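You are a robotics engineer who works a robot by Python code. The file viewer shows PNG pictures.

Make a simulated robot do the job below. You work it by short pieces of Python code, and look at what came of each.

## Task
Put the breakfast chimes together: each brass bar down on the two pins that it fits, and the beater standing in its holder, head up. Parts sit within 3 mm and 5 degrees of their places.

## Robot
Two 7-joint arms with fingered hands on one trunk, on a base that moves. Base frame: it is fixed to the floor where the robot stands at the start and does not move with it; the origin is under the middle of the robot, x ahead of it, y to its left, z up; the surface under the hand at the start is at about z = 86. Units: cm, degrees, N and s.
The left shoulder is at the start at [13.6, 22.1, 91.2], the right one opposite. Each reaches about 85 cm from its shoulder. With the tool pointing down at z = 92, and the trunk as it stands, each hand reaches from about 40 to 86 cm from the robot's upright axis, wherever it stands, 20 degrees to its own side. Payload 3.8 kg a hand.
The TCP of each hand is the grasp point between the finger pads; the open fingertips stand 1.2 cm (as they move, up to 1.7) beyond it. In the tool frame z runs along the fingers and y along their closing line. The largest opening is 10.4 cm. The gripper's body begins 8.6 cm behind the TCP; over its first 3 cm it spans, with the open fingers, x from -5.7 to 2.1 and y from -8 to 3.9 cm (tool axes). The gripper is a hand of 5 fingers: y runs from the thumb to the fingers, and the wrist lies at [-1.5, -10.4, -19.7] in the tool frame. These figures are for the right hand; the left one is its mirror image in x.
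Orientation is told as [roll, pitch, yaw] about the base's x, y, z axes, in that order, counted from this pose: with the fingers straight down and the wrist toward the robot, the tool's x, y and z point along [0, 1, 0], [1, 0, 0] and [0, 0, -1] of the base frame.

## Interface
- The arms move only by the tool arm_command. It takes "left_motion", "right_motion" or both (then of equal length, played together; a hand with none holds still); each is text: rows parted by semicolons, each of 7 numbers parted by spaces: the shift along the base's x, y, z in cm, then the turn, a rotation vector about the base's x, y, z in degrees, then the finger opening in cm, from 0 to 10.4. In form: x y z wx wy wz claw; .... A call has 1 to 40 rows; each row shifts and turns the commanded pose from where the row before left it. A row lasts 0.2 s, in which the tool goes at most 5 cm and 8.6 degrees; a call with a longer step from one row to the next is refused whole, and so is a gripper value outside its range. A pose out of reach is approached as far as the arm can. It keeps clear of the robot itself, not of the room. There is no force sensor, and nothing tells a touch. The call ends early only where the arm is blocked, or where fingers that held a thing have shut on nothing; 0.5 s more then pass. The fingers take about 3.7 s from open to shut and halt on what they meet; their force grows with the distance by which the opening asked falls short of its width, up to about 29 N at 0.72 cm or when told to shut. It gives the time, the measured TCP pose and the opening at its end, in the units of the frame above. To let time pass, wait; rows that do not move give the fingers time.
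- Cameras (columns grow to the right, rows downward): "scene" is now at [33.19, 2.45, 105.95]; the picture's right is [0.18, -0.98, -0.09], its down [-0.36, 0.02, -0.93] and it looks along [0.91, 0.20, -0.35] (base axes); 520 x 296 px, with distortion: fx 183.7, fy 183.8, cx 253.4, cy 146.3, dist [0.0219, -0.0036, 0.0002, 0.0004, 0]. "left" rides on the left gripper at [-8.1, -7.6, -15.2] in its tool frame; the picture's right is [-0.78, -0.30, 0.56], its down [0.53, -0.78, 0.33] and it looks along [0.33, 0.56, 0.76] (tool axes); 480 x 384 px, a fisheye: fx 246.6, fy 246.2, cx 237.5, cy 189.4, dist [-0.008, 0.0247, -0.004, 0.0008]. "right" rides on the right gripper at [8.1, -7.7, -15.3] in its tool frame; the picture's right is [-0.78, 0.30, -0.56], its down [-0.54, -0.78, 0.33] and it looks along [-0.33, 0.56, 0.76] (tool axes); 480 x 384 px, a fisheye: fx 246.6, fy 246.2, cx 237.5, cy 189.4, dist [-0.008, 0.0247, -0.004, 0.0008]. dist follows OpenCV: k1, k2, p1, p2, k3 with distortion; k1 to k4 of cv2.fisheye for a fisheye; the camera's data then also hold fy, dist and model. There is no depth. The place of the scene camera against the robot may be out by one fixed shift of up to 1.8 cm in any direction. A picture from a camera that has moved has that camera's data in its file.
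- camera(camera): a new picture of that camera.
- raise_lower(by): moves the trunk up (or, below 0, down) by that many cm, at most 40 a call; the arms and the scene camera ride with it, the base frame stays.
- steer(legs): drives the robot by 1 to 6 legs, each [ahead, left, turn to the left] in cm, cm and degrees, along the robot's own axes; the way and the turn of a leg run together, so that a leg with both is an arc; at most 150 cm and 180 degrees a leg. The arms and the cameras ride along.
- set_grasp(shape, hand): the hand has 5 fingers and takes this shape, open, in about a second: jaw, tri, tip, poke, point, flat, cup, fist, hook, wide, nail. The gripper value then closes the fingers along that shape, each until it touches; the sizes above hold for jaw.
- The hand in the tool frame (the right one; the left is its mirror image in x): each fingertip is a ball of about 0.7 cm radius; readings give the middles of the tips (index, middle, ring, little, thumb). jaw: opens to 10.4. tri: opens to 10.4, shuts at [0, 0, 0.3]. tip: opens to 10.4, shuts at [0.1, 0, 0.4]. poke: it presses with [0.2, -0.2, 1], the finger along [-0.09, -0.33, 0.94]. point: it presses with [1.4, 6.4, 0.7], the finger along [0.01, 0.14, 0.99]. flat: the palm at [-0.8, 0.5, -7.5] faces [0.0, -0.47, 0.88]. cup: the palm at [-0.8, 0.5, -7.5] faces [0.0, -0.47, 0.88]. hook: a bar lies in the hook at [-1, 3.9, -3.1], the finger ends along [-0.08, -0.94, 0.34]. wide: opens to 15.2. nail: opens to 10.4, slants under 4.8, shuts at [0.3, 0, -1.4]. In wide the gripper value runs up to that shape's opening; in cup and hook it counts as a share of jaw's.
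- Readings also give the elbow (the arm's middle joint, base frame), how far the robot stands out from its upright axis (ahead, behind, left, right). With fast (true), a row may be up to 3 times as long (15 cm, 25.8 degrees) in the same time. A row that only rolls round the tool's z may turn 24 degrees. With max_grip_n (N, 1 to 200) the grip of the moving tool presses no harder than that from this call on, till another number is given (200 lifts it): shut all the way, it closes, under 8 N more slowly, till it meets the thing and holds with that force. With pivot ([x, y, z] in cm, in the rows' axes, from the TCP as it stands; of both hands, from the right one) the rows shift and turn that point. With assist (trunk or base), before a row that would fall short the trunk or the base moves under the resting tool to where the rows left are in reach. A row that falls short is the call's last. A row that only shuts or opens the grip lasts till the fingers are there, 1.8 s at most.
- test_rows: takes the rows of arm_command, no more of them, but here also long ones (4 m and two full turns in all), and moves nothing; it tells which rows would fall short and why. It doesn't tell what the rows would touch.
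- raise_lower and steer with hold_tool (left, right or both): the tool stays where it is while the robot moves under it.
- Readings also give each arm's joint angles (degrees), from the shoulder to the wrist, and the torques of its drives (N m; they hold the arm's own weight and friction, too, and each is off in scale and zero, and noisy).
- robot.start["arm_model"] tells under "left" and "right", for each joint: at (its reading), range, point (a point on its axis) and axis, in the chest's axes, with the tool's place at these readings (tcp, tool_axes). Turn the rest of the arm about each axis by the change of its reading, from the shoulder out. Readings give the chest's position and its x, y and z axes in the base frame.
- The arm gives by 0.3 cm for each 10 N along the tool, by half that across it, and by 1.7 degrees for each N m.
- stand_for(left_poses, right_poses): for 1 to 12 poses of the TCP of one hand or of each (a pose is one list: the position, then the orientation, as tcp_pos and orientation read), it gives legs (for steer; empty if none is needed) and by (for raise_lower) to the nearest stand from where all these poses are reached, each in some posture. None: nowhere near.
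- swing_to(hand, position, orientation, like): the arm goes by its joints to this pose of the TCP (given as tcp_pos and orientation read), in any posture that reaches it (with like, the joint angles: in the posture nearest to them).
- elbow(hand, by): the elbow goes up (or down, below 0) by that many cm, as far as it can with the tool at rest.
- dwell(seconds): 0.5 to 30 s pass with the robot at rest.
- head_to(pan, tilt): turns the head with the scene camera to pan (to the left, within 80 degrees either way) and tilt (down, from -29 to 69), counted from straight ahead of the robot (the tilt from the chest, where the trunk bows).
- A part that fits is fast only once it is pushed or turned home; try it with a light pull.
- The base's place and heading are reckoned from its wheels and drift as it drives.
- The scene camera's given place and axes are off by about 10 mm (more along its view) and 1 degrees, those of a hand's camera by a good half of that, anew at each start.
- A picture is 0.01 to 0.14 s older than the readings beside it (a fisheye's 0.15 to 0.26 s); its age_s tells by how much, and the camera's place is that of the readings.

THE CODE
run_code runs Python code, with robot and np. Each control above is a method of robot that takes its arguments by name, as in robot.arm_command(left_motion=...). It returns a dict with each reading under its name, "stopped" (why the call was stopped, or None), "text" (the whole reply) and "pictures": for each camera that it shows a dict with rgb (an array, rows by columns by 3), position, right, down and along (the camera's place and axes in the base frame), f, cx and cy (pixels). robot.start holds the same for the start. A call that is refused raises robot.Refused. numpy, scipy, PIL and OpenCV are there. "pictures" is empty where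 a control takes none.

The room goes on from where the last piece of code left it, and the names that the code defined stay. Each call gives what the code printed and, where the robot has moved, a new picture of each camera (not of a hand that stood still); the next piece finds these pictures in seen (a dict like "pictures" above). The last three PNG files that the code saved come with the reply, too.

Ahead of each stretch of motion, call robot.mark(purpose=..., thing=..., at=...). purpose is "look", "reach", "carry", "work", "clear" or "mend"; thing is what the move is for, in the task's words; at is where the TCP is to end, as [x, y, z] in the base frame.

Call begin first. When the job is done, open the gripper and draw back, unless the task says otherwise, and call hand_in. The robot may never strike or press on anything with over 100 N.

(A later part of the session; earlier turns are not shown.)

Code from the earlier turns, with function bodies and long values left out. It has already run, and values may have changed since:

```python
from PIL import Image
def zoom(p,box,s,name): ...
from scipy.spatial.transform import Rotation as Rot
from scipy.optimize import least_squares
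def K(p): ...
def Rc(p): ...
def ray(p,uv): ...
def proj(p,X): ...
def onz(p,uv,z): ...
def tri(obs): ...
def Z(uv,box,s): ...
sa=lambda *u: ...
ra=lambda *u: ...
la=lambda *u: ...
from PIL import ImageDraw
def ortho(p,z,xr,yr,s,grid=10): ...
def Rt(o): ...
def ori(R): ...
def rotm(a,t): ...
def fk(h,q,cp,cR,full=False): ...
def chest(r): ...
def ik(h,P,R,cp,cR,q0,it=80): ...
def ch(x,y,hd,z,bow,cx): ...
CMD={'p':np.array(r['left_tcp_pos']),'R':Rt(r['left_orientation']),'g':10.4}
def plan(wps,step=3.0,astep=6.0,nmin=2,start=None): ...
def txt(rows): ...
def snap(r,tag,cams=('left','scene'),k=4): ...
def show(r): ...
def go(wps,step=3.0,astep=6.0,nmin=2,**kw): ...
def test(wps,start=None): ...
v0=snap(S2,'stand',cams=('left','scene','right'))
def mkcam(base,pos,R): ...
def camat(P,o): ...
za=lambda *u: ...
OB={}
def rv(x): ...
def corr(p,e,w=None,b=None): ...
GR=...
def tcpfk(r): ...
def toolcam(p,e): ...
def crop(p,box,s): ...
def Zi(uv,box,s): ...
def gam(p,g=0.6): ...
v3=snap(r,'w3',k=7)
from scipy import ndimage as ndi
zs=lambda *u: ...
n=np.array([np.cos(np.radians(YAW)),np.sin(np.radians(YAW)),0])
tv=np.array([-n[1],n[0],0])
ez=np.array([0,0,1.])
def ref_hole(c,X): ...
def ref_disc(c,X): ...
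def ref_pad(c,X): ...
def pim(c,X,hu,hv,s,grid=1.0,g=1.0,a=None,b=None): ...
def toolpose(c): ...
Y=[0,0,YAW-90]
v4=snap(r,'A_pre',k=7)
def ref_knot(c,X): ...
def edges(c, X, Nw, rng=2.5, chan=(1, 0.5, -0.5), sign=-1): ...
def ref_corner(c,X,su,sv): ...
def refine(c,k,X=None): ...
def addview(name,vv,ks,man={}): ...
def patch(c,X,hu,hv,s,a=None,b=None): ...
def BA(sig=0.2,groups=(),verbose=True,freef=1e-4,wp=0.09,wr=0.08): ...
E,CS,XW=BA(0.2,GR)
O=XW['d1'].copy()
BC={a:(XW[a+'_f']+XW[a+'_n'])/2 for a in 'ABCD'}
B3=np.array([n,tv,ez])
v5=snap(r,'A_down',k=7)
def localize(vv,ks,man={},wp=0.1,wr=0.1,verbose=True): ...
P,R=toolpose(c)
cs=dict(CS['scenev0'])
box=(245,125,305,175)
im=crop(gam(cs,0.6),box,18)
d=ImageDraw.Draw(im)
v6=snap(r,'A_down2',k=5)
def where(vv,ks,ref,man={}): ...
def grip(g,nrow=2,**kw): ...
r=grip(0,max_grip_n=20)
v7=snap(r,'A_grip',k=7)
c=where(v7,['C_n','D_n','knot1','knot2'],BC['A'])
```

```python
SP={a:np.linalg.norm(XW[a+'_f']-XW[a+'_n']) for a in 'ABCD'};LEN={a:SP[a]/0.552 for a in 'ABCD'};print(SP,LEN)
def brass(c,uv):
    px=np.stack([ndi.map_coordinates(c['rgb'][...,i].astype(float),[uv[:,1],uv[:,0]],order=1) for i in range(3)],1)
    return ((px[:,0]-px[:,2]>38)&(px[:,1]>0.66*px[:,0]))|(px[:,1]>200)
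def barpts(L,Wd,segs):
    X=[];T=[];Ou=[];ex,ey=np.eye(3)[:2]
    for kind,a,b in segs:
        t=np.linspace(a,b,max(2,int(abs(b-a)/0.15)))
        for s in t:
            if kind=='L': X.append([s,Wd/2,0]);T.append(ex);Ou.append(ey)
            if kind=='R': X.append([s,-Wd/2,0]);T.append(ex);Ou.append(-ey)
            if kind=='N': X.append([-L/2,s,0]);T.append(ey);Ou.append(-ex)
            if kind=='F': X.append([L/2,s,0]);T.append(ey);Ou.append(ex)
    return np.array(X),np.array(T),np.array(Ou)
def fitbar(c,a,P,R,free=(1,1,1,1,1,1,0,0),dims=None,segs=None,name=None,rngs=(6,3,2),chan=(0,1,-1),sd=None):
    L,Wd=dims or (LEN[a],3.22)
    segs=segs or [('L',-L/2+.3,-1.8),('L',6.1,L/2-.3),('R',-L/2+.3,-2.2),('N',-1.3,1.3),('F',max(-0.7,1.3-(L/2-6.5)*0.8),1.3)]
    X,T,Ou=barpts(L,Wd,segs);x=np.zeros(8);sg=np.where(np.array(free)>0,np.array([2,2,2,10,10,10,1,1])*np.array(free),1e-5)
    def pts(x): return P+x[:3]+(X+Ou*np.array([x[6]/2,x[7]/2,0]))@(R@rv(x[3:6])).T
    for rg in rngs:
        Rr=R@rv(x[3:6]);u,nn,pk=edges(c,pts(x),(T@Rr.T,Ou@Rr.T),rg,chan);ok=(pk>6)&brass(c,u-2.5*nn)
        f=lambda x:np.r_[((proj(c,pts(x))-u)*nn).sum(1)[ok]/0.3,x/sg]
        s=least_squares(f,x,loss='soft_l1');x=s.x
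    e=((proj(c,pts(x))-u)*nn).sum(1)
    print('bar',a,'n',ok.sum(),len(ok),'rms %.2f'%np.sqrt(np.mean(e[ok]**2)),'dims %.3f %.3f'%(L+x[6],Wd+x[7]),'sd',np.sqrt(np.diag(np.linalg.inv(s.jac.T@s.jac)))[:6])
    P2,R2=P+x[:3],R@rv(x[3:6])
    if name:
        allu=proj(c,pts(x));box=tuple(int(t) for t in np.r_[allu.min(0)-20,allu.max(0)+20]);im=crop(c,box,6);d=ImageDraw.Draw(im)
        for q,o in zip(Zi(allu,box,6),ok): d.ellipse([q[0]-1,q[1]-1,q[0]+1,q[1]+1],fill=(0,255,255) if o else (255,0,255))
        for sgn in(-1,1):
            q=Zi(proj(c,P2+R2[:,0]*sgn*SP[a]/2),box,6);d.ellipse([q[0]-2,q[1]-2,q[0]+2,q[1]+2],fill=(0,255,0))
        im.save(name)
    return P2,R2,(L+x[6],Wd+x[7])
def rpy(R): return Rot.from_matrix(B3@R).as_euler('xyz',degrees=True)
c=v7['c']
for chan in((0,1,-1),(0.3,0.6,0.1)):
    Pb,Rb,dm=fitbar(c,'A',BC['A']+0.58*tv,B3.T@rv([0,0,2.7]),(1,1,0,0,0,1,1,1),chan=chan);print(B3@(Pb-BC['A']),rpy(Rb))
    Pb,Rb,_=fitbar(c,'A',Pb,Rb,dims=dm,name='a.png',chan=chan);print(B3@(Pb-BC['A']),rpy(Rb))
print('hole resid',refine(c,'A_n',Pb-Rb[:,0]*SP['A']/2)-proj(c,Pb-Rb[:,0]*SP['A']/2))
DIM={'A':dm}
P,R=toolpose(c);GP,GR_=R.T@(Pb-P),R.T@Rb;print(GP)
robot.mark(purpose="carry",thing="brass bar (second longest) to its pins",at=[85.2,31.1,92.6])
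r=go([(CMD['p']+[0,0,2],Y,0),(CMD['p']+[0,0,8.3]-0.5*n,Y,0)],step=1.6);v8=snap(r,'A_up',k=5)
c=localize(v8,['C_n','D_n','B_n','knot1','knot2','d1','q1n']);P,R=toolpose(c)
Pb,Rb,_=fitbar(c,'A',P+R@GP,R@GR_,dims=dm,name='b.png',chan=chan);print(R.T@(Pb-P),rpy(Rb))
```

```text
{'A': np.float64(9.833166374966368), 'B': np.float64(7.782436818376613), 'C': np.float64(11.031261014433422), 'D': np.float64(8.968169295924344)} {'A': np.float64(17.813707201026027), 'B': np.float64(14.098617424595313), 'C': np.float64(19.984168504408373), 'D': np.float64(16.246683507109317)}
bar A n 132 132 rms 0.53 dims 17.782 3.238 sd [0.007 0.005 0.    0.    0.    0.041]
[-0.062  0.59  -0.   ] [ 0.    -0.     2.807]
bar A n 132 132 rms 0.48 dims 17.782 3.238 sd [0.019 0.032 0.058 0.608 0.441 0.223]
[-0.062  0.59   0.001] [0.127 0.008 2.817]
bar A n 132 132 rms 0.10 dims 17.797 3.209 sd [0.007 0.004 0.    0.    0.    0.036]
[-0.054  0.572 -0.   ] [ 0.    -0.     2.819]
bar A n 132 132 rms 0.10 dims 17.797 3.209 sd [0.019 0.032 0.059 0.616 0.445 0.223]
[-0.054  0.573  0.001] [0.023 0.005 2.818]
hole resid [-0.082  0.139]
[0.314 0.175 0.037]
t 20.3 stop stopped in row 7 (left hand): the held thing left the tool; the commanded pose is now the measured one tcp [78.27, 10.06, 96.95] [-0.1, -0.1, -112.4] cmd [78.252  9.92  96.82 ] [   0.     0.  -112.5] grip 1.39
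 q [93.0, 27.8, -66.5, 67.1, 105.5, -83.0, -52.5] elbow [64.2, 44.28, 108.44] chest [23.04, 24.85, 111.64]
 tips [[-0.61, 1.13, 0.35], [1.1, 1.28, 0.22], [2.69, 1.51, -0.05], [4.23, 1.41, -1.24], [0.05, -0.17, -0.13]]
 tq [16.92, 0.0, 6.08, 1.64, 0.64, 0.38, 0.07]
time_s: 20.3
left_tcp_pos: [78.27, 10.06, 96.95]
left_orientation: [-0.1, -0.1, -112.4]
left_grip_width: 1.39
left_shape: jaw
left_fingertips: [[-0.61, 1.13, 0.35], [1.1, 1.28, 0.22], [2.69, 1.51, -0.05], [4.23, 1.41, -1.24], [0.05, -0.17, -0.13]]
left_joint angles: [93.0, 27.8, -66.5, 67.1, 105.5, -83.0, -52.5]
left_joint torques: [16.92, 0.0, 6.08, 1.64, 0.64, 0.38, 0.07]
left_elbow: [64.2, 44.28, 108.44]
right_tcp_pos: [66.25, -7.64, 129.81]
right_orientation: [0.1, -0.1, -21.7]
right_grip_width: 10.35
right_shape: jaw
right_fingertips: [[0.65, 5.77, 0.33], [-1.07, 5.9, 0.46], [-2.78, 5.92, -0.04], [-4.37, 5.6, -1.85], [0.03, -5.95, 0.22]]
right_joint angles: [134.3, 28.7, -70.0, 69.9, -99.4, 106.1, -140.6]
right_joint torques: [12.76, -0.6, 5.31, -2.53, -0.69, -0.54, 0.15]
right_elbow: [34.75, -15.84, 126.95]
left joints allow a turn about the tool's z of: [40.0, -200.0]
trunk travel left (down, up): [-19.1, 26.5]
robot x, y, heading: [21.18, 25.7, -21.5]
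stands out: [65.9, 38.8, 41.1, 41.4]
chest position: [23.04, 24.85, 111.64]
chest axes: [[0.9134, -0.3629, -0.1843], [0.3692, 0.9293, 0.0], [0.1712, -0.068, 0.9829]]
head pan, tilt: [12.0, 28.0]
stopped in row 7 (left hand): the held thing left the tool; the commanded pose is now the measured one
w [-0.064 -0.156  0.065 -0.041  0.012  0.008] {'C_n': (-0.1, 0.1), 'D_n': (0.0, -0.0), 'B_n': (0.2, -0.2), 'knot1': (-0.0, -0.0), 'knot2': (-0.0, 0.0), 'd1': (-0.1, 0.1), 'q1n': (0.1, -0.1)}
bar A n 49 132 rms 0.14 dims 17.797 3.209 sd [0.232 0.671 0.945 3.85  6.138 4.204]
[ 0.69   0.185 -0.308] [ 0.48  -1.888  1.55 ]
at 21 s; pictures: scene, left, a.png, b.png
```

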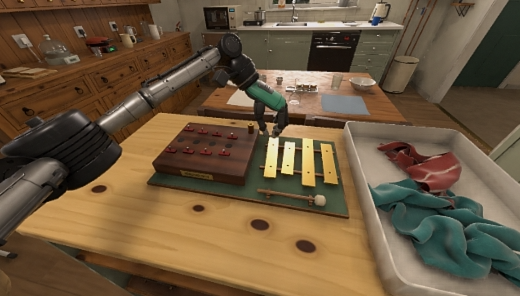

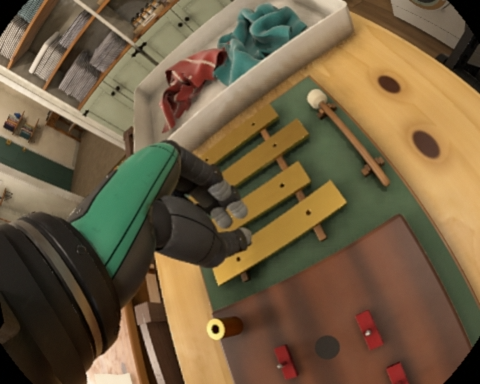

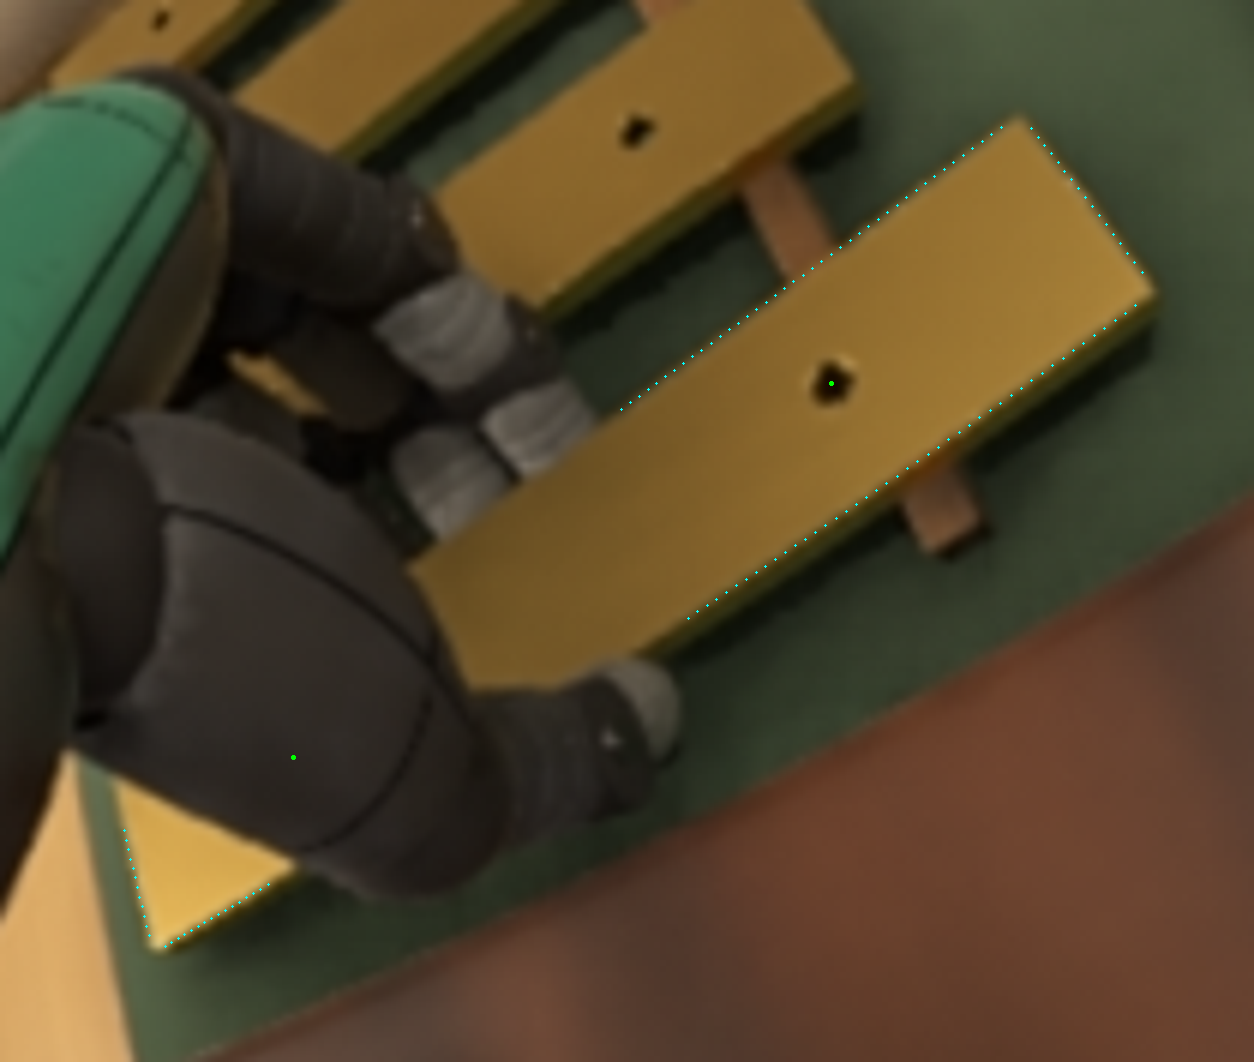

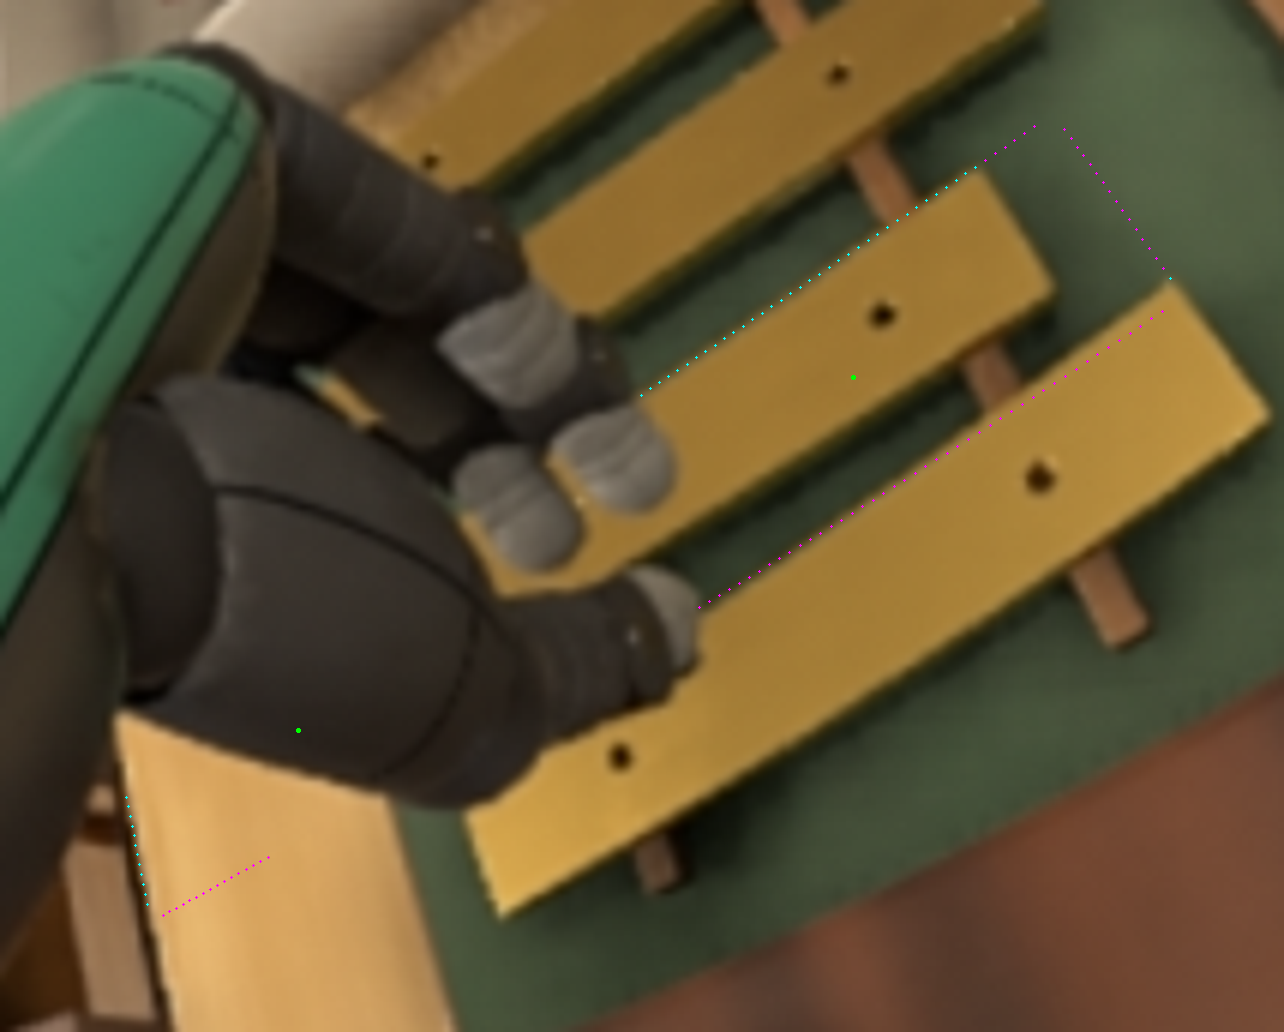

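```python
CMD.update(p=np.array(r['left_tcp_pos']),R=Rt(r['left_orientation']),g=1.39)
CH=(0.3,0.6,0.1)
c=v8['c'];h1=onz(c,refine(c,'A_n',onz(c,(308.5,212),BC['A'][2])),BC['A'][2]);h2=onz(c,refine(c,'A_f',onz(c,(238.5,258.7),BC['A'][2])),BC['A'][2])
print(B3@(h1-BC['A']),B3@(h2-BC['A']))
Pb,Rb,_=fitbar(c,'A',(h1+h2)/2,B3.T@rv([0,0,np.degrees(((h2-h1)@tv)/9.8)]),dims=DIM['A'],segs=[('L',-8.6,8.6),('R',-8.6,2),('N',-1.3,1.3),('F',-1,1.3)],chan=CH);print(B3@(Pb-BC['A']),rpy(Rb))
W=Image.new('RGB',(1440,1200))
for i,v in enumerate((v3,v4,v5,v6,v7,v8)):
    c=toolcam(v['left'],E[0]);T=np.array(v['r']['left_fingertips']);box=(190,175,270,275);im=crop(gam(v['left']),box,6);d=ImageDraw.Draw(im)
    for t in T:
        u=Zi(proj(c,t),box,6);rad=6*246.6*0.7/np.linalg.norm(t-c['position']);d.ellipse([u[0]-rad,u[1]-rad,u[0]+rad,u[1]+rad],outline=(0,255,255))
    W.paste(im,(480*(i%3),600*(i//3)))
W.save('a.png')
W=Image.new('RGB',(1440,1200))
for i,v in enumerate((v4,v6,v7,v8)):
    cs=dict(CS['scenev0']);cs['rgb']=v['scene']['rgb'];P,R=toolpose(v.get('c',CS['v4']));u=proj(cs,P).round().astype(int)
    box=(u[0]-24,u[1]-24,u[0]+24,u[1]+16);im=crop(gam(cs,0.6),box,15);d=ImageDraw.Draw(im)
    for t in np.array(v['r']['left_fingertips'])[[0,4]]@R.T+P:
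        u=Zi(proj(cs,t),box,15);rad=15*183.7*0.7/np.linalg.norm(t-cs['position']);d.ellipse([u[0]-rad,u[1]-rad,u[0]+rad,u[1]+rad],outline=(0,255,255))
    W.paste(im,(720*(i%2),600*(i//2)))
W.save('b.png')
```

```text
[-5.281 -0.423  0.   ] [4.524 0.182 0.   ]
bar A n 215 216 rms 0.10 dims 17.797 3.209 sd [0.018 0.031 0.079 0.652 0.591 0.225]
[-0.41  -0.079  0.105] [-0.583  0.222  3.577]
at 21 s; pictures: a.png, b.png
```

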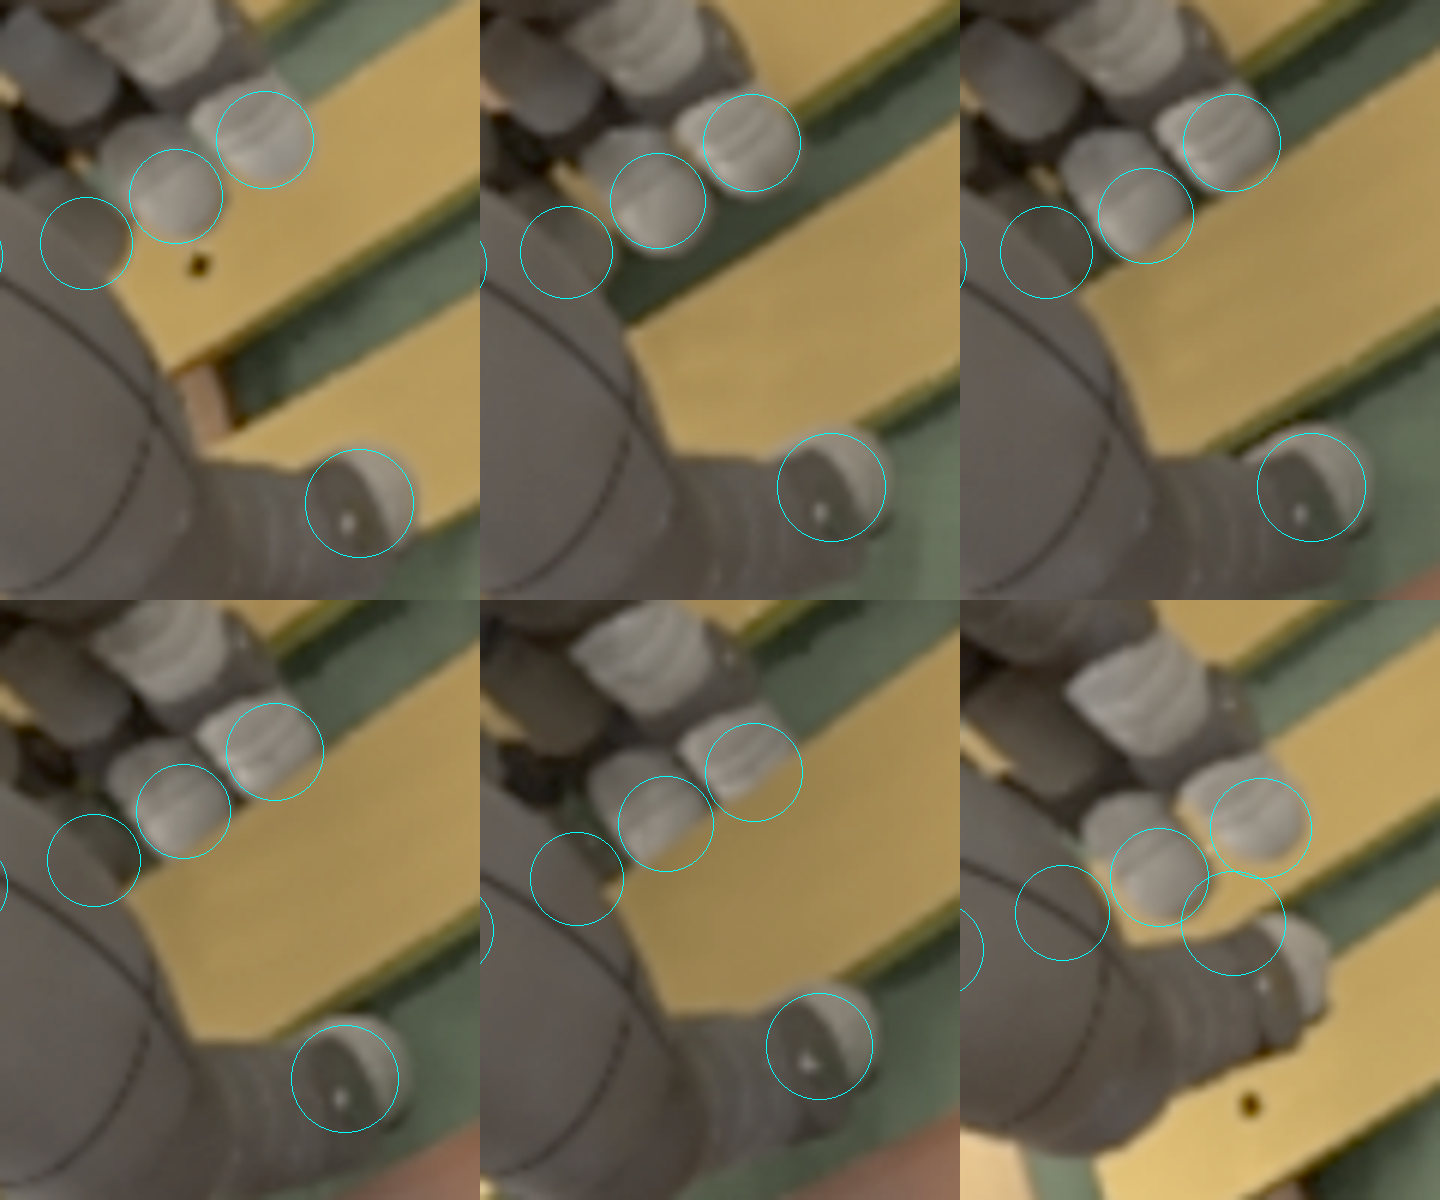

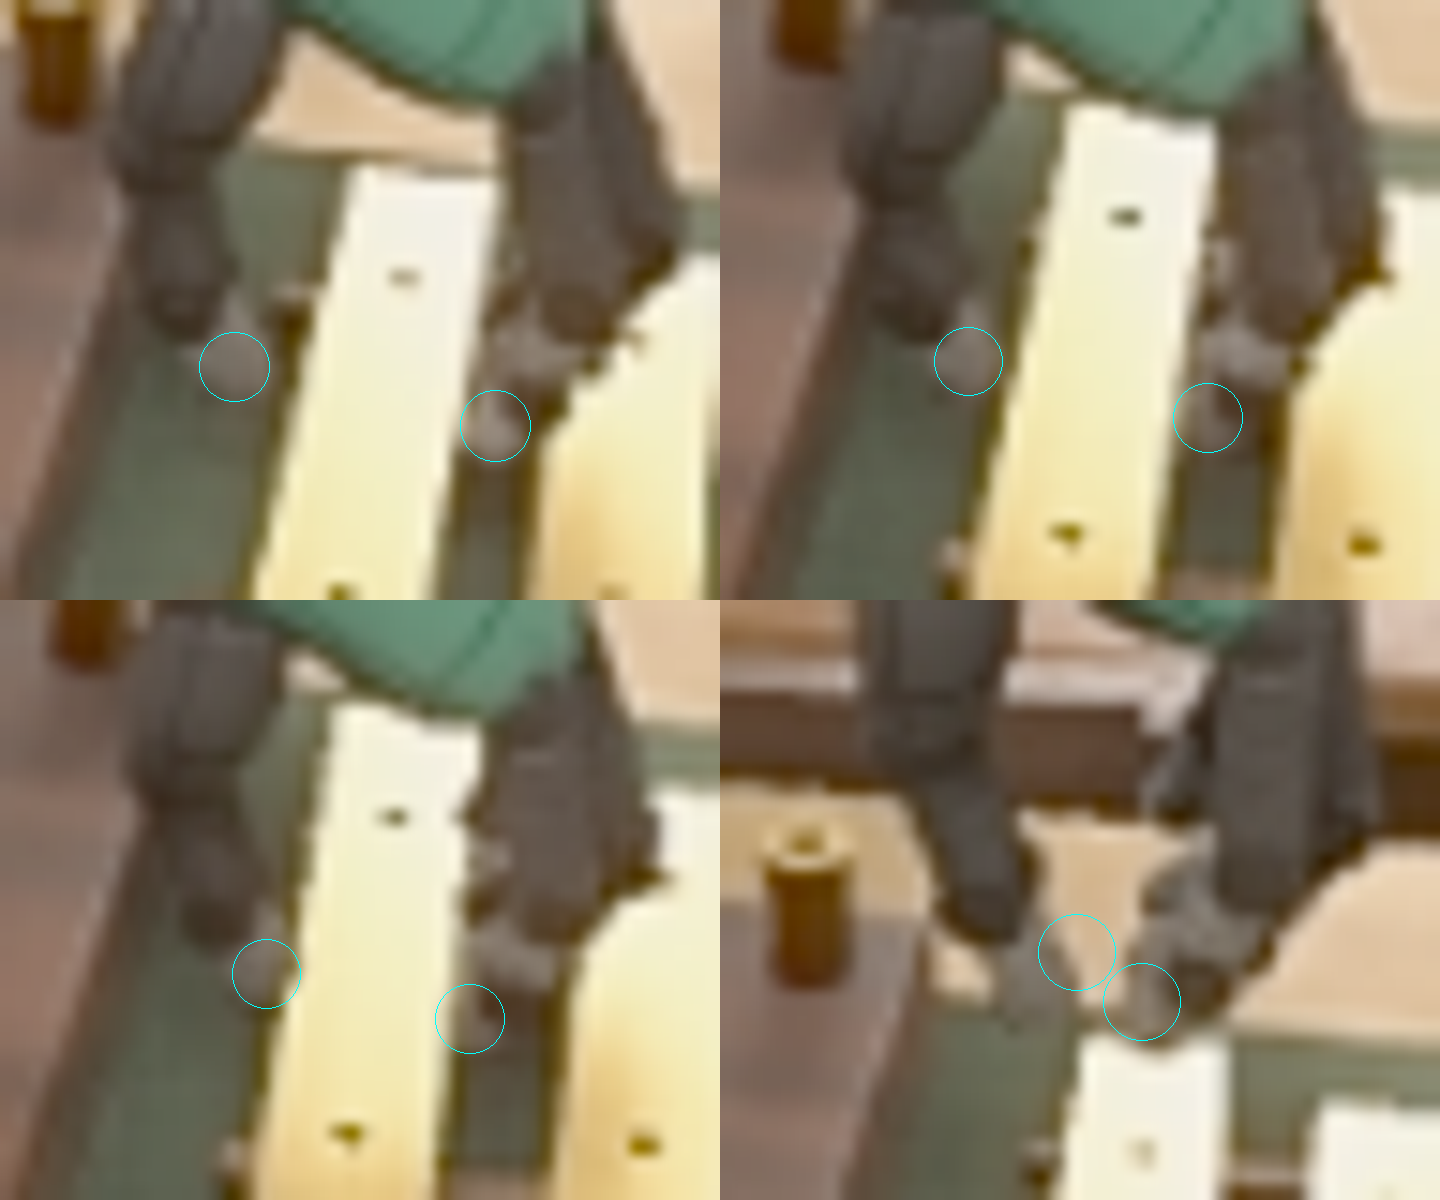

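```python
BP={a:(BC[a].copy(),np.degrees(np.arctan2((XW[a+'_f']-XW[a+'_n'])@tv,(XW[a+'_f']-XW[a+'_n'])@n))) for a in 'ABCD'}
BP['A']=((h1+h2)/2,3.55)
zr=lambda *u:Z(u,(160,30),4)
X,rs=tri([(CS['v1'],zr(617,3)),(CS['v2'],zr(180,157)),(CS['scenev0'],zs(1028,268))]);print('tray far corner',B3@(X-BC['D']),rs)
for cn,u in(('v3',zr(300,125)),('v2',zr(480,68)),('v1',zr(900,40))): print('rim',B3@(onz(CS[cn],u,X[2])-BC['D']))
X,rs=tri([(CS['v1'],zr(1140,202)),(CS['v2'],zr(779,90)),(CS['v3'],zr(596,138))]);print('mat corner',B3@(X-BC['D']),rs)
X,rs=tri([(CS['v1'],zr(694,106)),(CS['v2'],zr(292,222)),(CS['scenev0'],zs(972,358))]);print('mat corner',B3@(X-BC['D']),rs)
print(BP)
zoom(v0['scene'],(290,110,400,230),8,'a.png')
```

```text
tray far corner [16.693 -6.447  3.59 ] [array([0.738, 1.213]), array([0.987, 0.712]), array([ 1.009, -1.814])]
rim [-7.536 -7.362  3.59 ]
rim [-2.52  -4.306  3.59 ]
rim [-1.869 -6.064  3.59 ]
mat corner [-15.895  -3.746  -2.026] [array([ 0.076, -0.102]), array([-0.091,  0.184]), array([ 0.062, -0.094])]
mat corner [11.678 -3.225 -1.461] [array([-0.161, -0.562]), array([0.364, 0.349]), array([-0.128,  0.031])]
{'A': (array([78.307,  8.795, 88.522]), 3.55), 'B': (array([76.56 ,  4.148, 88.521]), np.float64(0.2007230919901805)), 'C': (array([74.46, -1.04, 88.52]), np.float64(0.3243689895664995)), 'D': (array([72.327, -6.21 , 88.522]), np.float64(0.39523103084393424))}
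at 21 s; pictures: a.png
```

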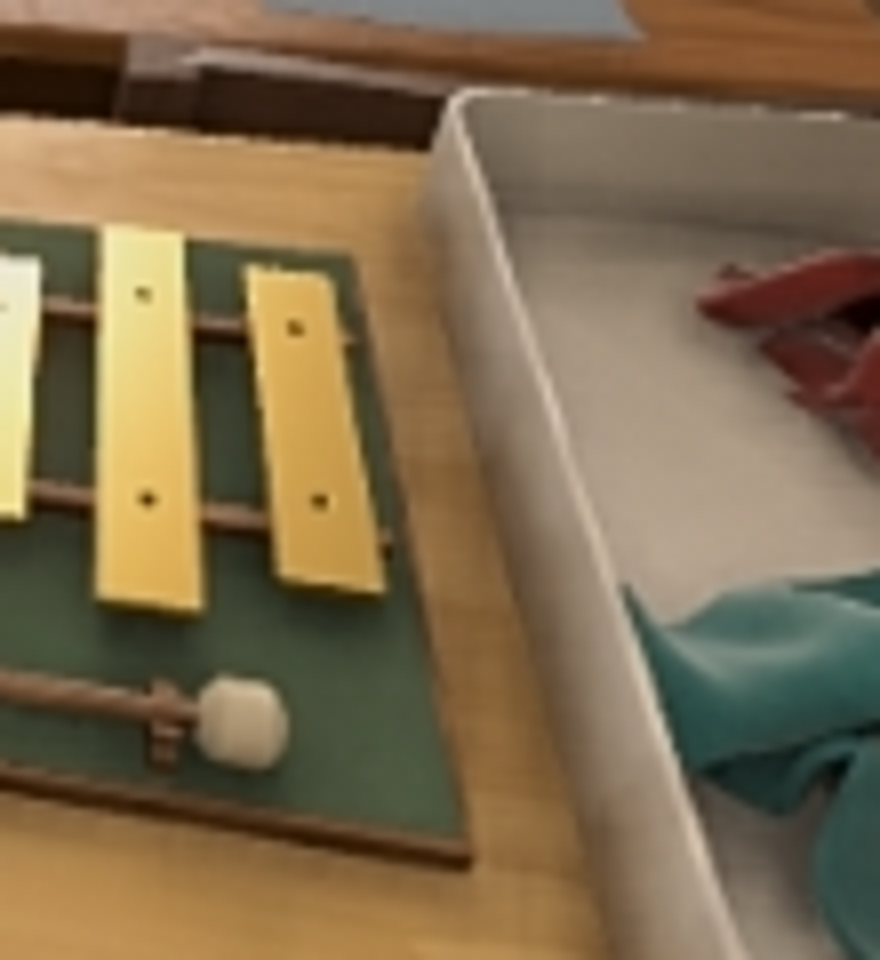

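```python
W=Image.new('RGB',(1500,1000))
for i,cn in enumerate(('rightv0','rightP0','scenev0','v1','v3')):
    W.paste(pim(CS[cn],BC['D']-7*tv+3.6*ez,16,4.9,30,1),(300*i,0))
    print(cn,B3@(CS[cn]['position']-BC['D']))
W.save('a.png')
W=Image.new('RGB',(1500,750))
for i,v in enumerate((v3,v4)):
    cs=dict(CS['scenev0']);cs['rgb']=v['scene']['rgb'];P,R=toolpose(CS['v3'] if i==0 else CS['v4'])
    W.paste(pim(cs,P+1.1*n+3*ez,7.4,7.4,50,1,0.6,a=ez,b=tv),(750*i,0))
W.save('b.png')
```

```text
rightv0 [-12.205   3.811  56.314]
rightP0 [-22.649  -9.23   40.106]
scenev0 [-41.859  11.811  37.094]
v1 [-19.831  37.215  40.535]
v3 [-8.171 24.665 21.58 ]
at 21 s; pictures: a.png, b.png
```

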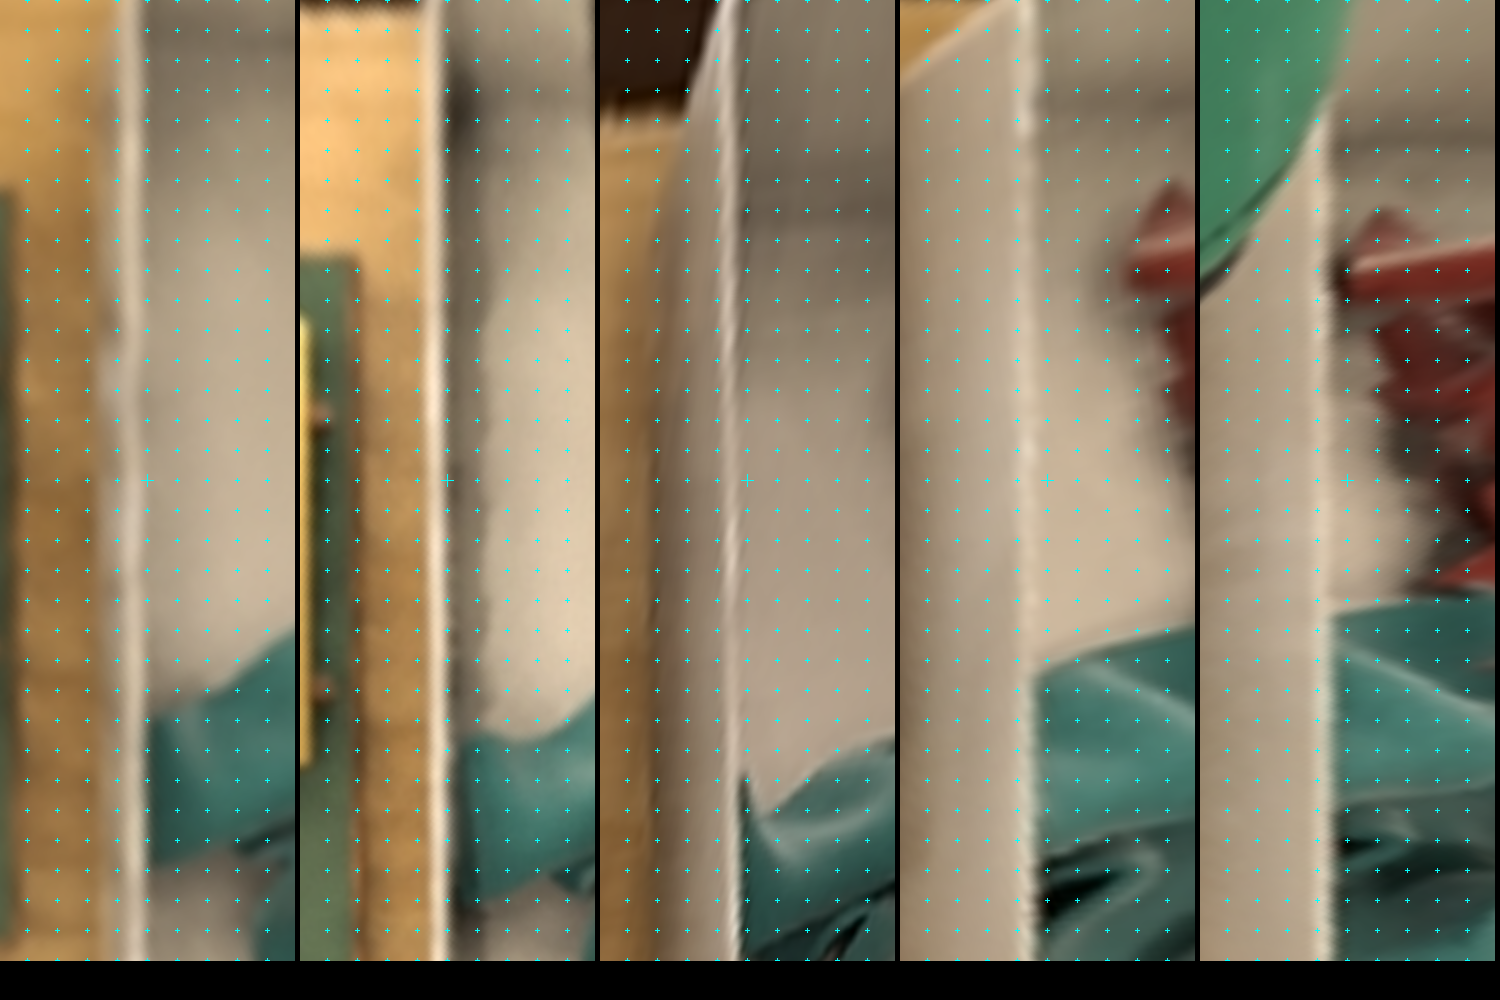

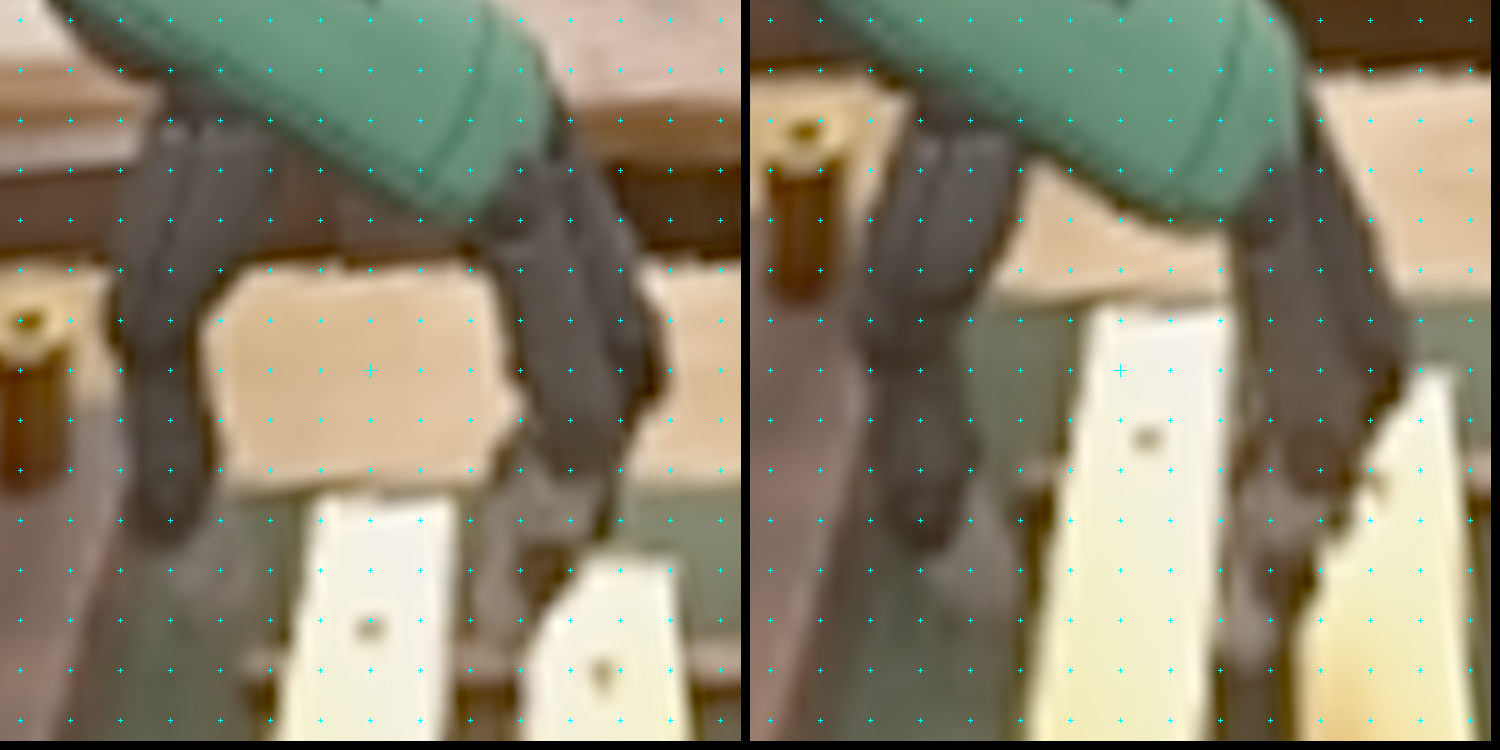

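```python
robot.mark(purpose="mend",thing="brass bar slipped: change to a three-finger grip",at=list(CMD['p']))
r=robot.set_grasp(shape='tri',hand='left');CMD['g']=10.4;show(r)
robot.mark(purpose="reach",thing="right-most brass bar",at=[72.3,-6.2,88.3])
tgt=BC['D']-0.1*n+0.1*tv;tgt[2]=93.8
r=go([(tgt+np.array([1.2,3,1.5]),Y,5),(tgt+0.1*tv,Y,3.9)],step=2.2);v9=snap(r,'D_above',k=5)
c=where(v9,['C_n','D_n','B_n','B_f','knot1','knot2'],BC['D'])
zoom(v9['left'],(160,60,440,340),4,'a.png');zoom(v9['scene'],(280,90,380,200),9,'b.png')
```

```text
t 21.5 stop None tcp [78.26, 10.06, 96.92] [-0.1, -0.1, -112.4] cmd [78.27 10.06 96.95] [  -0.1   -0.1 -112.4] grip 9.79
 q [93.0, 27.8, -66.5, 67.1, 105.5, -83.0, -52.5] elbow [64.34, 44.69, 108.07] chest [23.03, 24.85, 111.64]
 tips [[-0.9, 5.55, 0.43], [0.87, 5.48, 0.5], [2.49, -0.67, -5.12], [3.6, -0.93, -5.78], [0.01, -5.67, 0.18]]
 tq [17.41, 0.6, 6.2, 1.86, 0.63, 0.33, 0.07]
t 24.3 stop None tcp [72.21, -6.0, 93.65] [-0.1, -0.1, -112.4] cmd [72.311 -5.987 93.8  ] [   0.     0.  -112.5] grip 3.87
 q [94.3, 1.6, -70.4, 47.6, 99.5, -74.6, -48.7] elbow [61.32, 31.37, 109.02] chest [23.03, 24.87, 111.65]
 tips [[-0.91, 2.65, 0.35], [0.91, 2.57, 0.5], [2.52, -0.75, -5.44], [3.55, -0.81, -6.18], [-0.09, -2.66, 0.25]]
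 tq [17.6, -0.7, 5.18, 2.35, 0.6, 0.44, 0.05]
w [-0.799 -0.029 -0.382 -0.393 -1.794  0.485] {'C_n': (0.3, -0.1), 'D_n': (-0.1, -1.7), 'B_n': (0.2, 1.3), 'B_f': (-0.2, 0.2), 'knot1': (-0.2, -15.5), 'knot2': (-0.2, 4.6)}
tool [72.123 -6.094 93.479] [   1.758    0.221 -111.823] [-0.233  0.029  4.957] cmd-P [0.133 0.171 0.321]
[[-1.101 -2.63   4.569]
 [ 0.722 -2.528  4.475]
 [ 2.11   0.786 10.475]
 [ 3.116  0.855 11.246]
 [-0.347  2.689  4.715]]
at 24 s; pictures: scene, left, a.png, b.png
```

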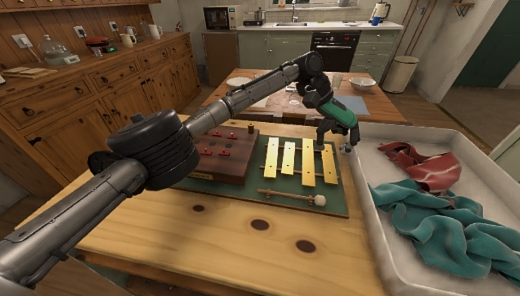

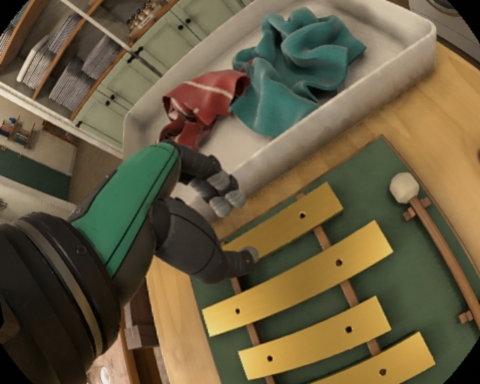

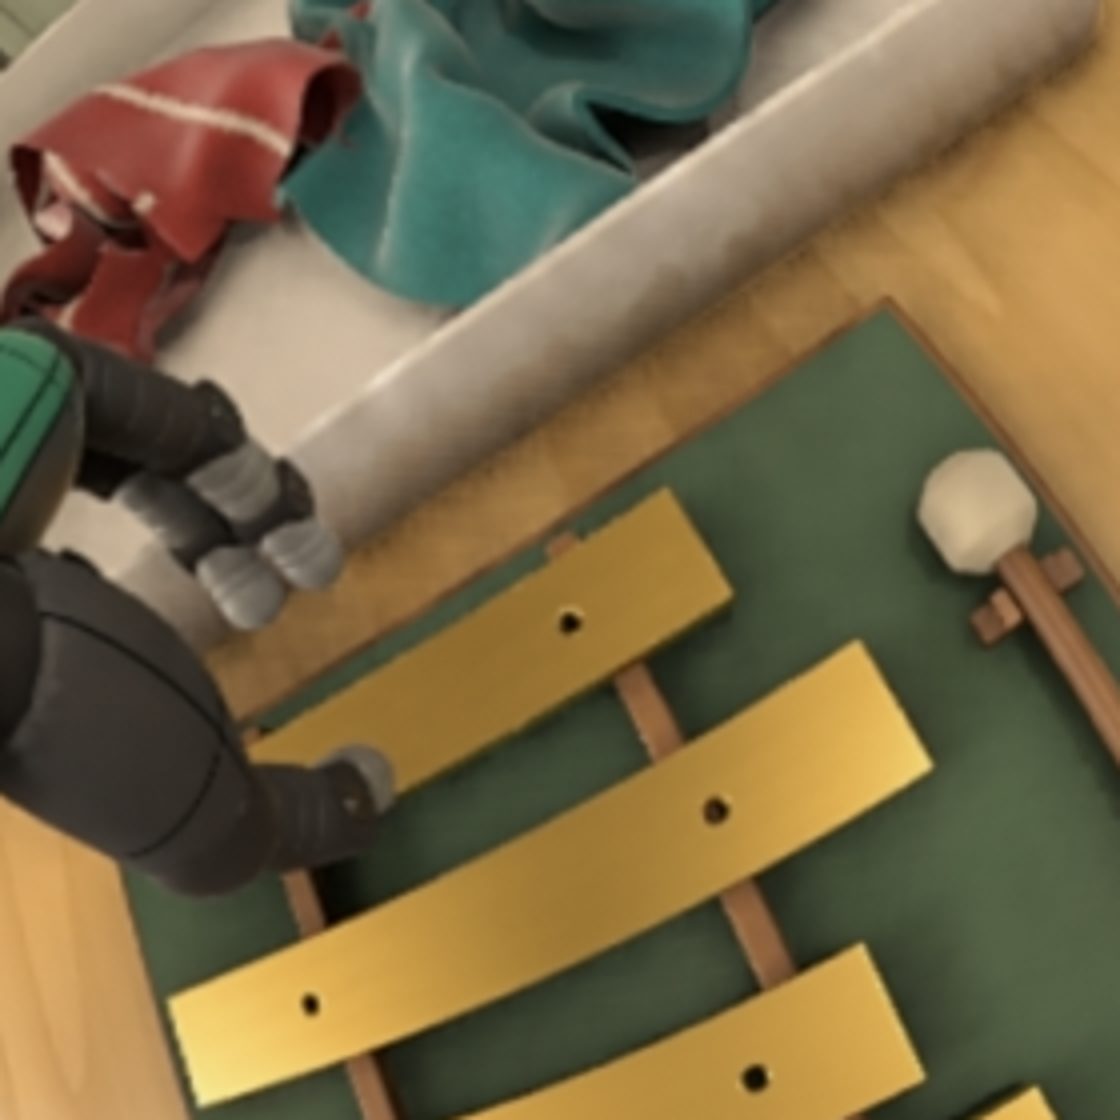

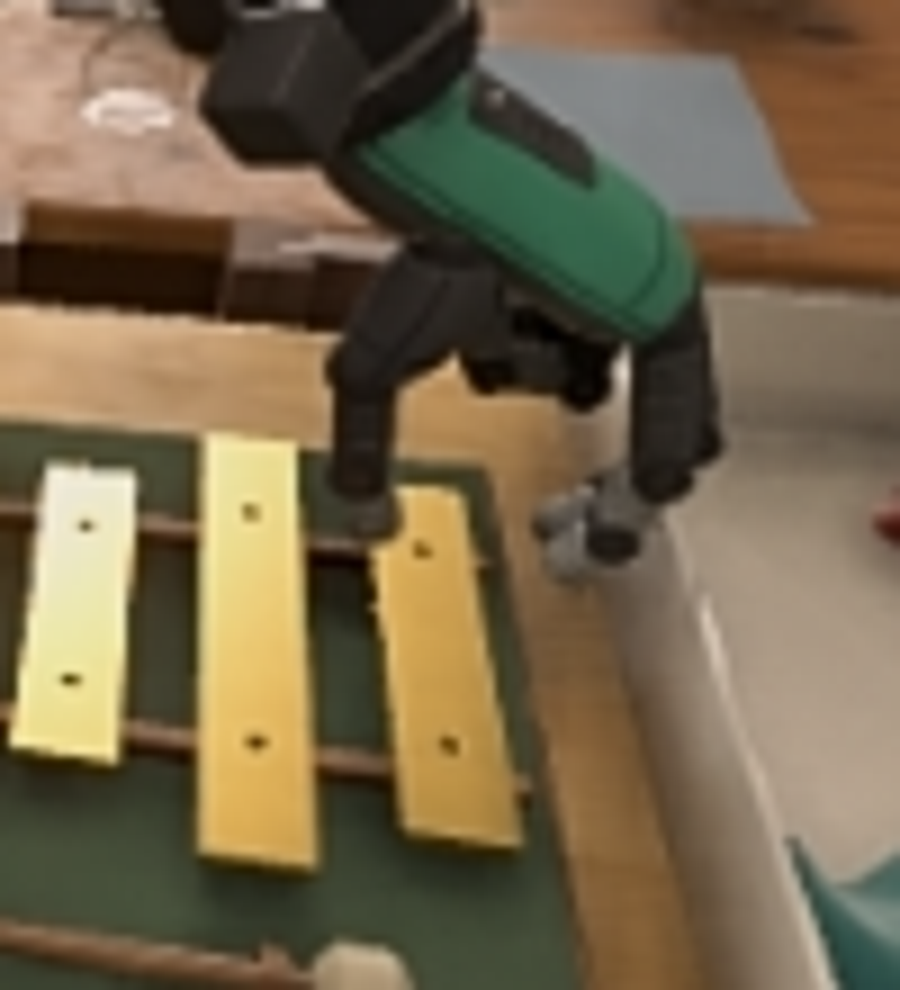

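```python
def localize(vv,ks,man={},wp=0.1,wr=0.08,verbose=True):
    c0=corr(vv['left'],E[0]);c=c0
    for it in range(2):
        o=dict(man)
        for k in ks:
            m={'k':2.3,'d':1.3,'q':1.8}.get(k[0],0.6);ub=proj(c,XW[k]+m*np.array([tv,-tv,n*0.7,-n*0.7]))
            if ub.min()<1 or ub[:,0].max()>478 or ub[:,1].max()>382: continue
            try: u=refine(c,k)
            except Exception as e: continue
            if np.all(np.isfinite(u)) and np.linalg.norm(u-proj(c,XW[k]))<(5 if it==0 else 1.2): o[k]=u
        X=np.array([XW[k] for k in o]);U=np.array(list(o.values()))
        f=lambda w:np.r_[(proj(corr(c0,np.zeros(6),w),X)-U).ravel()/0.2,w/([wp]*3+[wr]*3)]
        w=least_squares(f,np.zeros(6),loss='soft_l1',f_scale=2).x;c=corr(c0,np.zeros(6),w)
    if verbose: print('w',w,{k:tuple((proj(c,XW[k])-u).round(1).tolist()) for k,u in o.items()})
    vv['c']=c;vv['obs']=o;return c
localize(v9,['C_n','C_f','D_n','B_n','B_f']);OB['v9']=('left',v9['left'],0,dict(v9['obs'],head=Z((978,511),(160,60),4)))
localize(v8,['C_n','D_n','D_f','B_n','knot1','knot2','d1','q1n','q1f']);OB['v8']=('left',v8['left'],0,dict(v8['obs'],holder=np.array([215.0,329.3])))
E,CS,XW=BA(0.2,GR)
O=XW['d1'].copy();BC={a:(XW[a+'_f']+XW[a+'_n'])/2 for a in 'ABCD'}
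c=where(v9,['C_n','C_f','D_n','B_n','B_f'],BC['D'])
for a,segs in(('D',[('L',-7.8,0),('R',-7.8,6),('N',-1.3,1.3)]),('C',[('L',-9.6,9.6),('R',-9.6,4),('N',-1.3,1.3),('F',-1.3,1.3)]),('B',[('L',-6.7,6.7),('R',-6.7,6.7),('N',-1.3,1.3),('F',-1.3,1.3)])):
    Pb,Rb,dm=fitbar(c,a,BC[a],B3.T,(1,1,0,0,0,1,a!='D',1),segs=segs,chan=CH,rngs=(3,2));print(B3@(Pb-BC[a]),rpy(Rb));DIM[a]=dm
```

```text
w [-0.158 -0.042  0.167 -0.029  0.03   0.02 ] {'C_n': (-0.1, 0.0), 'C_f': (-0.0, 0.2), 'D_n': (0.0, -0.2), 'B_n': (0.0, -0.0), 'B_f': (0.0, -0.0)}
w [-0.059 -0.158  0.044 -0.051  0.035  0.005] {'C_n': (-0.2, 0.1), 'D_n': (-0.0, -0.0), 'B_n': (0.1, -0.1), 'knot1': (0.0, -0.0), 'knot2': (-0.0, 0.0), 'd1': (-0.2, 0.3), 'q1n': (0.1, 0.0), 'q1f': (0.1, -0.3)}
cost 104.8401127021534 E [[-0.198  0.599 -1.295  0.259  0.615  0.095]
 [ 0.368 -0.231  0.847  1.168  0.193 -0.402]
 [ 0.427 -0.578 -2.836 -0.87   0.585 -0.544]] 
sd [0.202 0.139 0.283 0.132 0.099 0.162] b [0.431 0.358 0.177] F [ 0. -0. -0.] [0. 0. 0.]
sceneP0 21 rms 0.21 [-0.046 -0.008 -0.065 -0.012  0.025  0.007]
rightP0 31 rms 0.18 [ 0.123  0.073 -0.036  0.013  0.009 -0.028]
leftP0 33 rms 0.13 [ 0.08  -0.017 -0.139  0.082  0.008 -0.046]
v1 32 rms 0.23 [-0.098  0.07  -0.017 -0.023  0.078  0.137]
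v2 28 rms 0.19 [ 0.011  0.015 -0.049 -0.002  0.021 -0.064]
scenev0 33 rms 0.21 [ 0.062 -0.011  0.055 -0.003 -0.021 -0.008]
rightP1 23 rms 0.23 [-0.087 -0.045  0.159  0.03  -0.039  0.067]
rightv0 12 rms 0.15 [-0.033 -0.025 -0.12  -0.035  0.029 -0.023]
leftP1 23 rms 0.11 [-0.067 -0.     0.091 -0.    -0.006 -0.003]
leftv0 22 rms 0.12 [ 0.05   0.004 -0.055  0.03  -0.045  0.023]
v3 12 rms 0.14 [ 0.131  0.014 -0.007  0.035 -0.025 -0.058]
v4 8 rms 0.16 [-0.023  0.065  0.066  0.032  0.024 -0.018]
v9 6 rms 0.08 [-0.075 -0.022  0.105 -0.02   0.022  0.013]
v8 9 rms 0.13 [-0.028 -0.113  0.013 -0.033  0.014  0.008]
sdX [0.109 0.12  0.366]
w [-0.077 -0.022  0.109 -0.018  0.019  0.011] {'C_n': (-0.0, 0.0), 'C_f': (-0.0, 0.1), 'D_n': (-0.0, -0.2), 'B_n': (-0.0, 0.0), 'B_f': (0.0, -0.0)}
tool [72.246 -6.019 93.755] [  -0.063   -0.112 -112.299] [-0.273  0.071  5.298] cmd-P [0.048 0.054 0.045]
[[-1.174 -2.583  4.954]
 [ 0.646 -2.497  4.802]
 [ 2.25   0.84  10.734]
 [ 3.281  0.906 11.473]
 [-0.372  2.73   5.043]]
bar D n 155 161 rms 0.15 dims 16.247 3.227 sd [0.007 0.005 0.    0.    0.    0.054]
[-0.02  -0.036  0.   ] [-0.    -0.     0.459]
bar C n 252 252 rms 0.09 dims 20.026 3.228 sd [0.006 0.003 0.    0.    0.    0.023]
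[ 0.004 -0.01   0.   ] [-0.    -0.     0.448]
bar B n 212 212 rms 0.09 dims 14.135 3.208 sd [0.005 0.003 0.    0.    0.    0.033]
[ 0.005 -0.003  0.   ] [-0.    -0.     0.393]
at 24 s; pictures: none, as the robot has not moved
```

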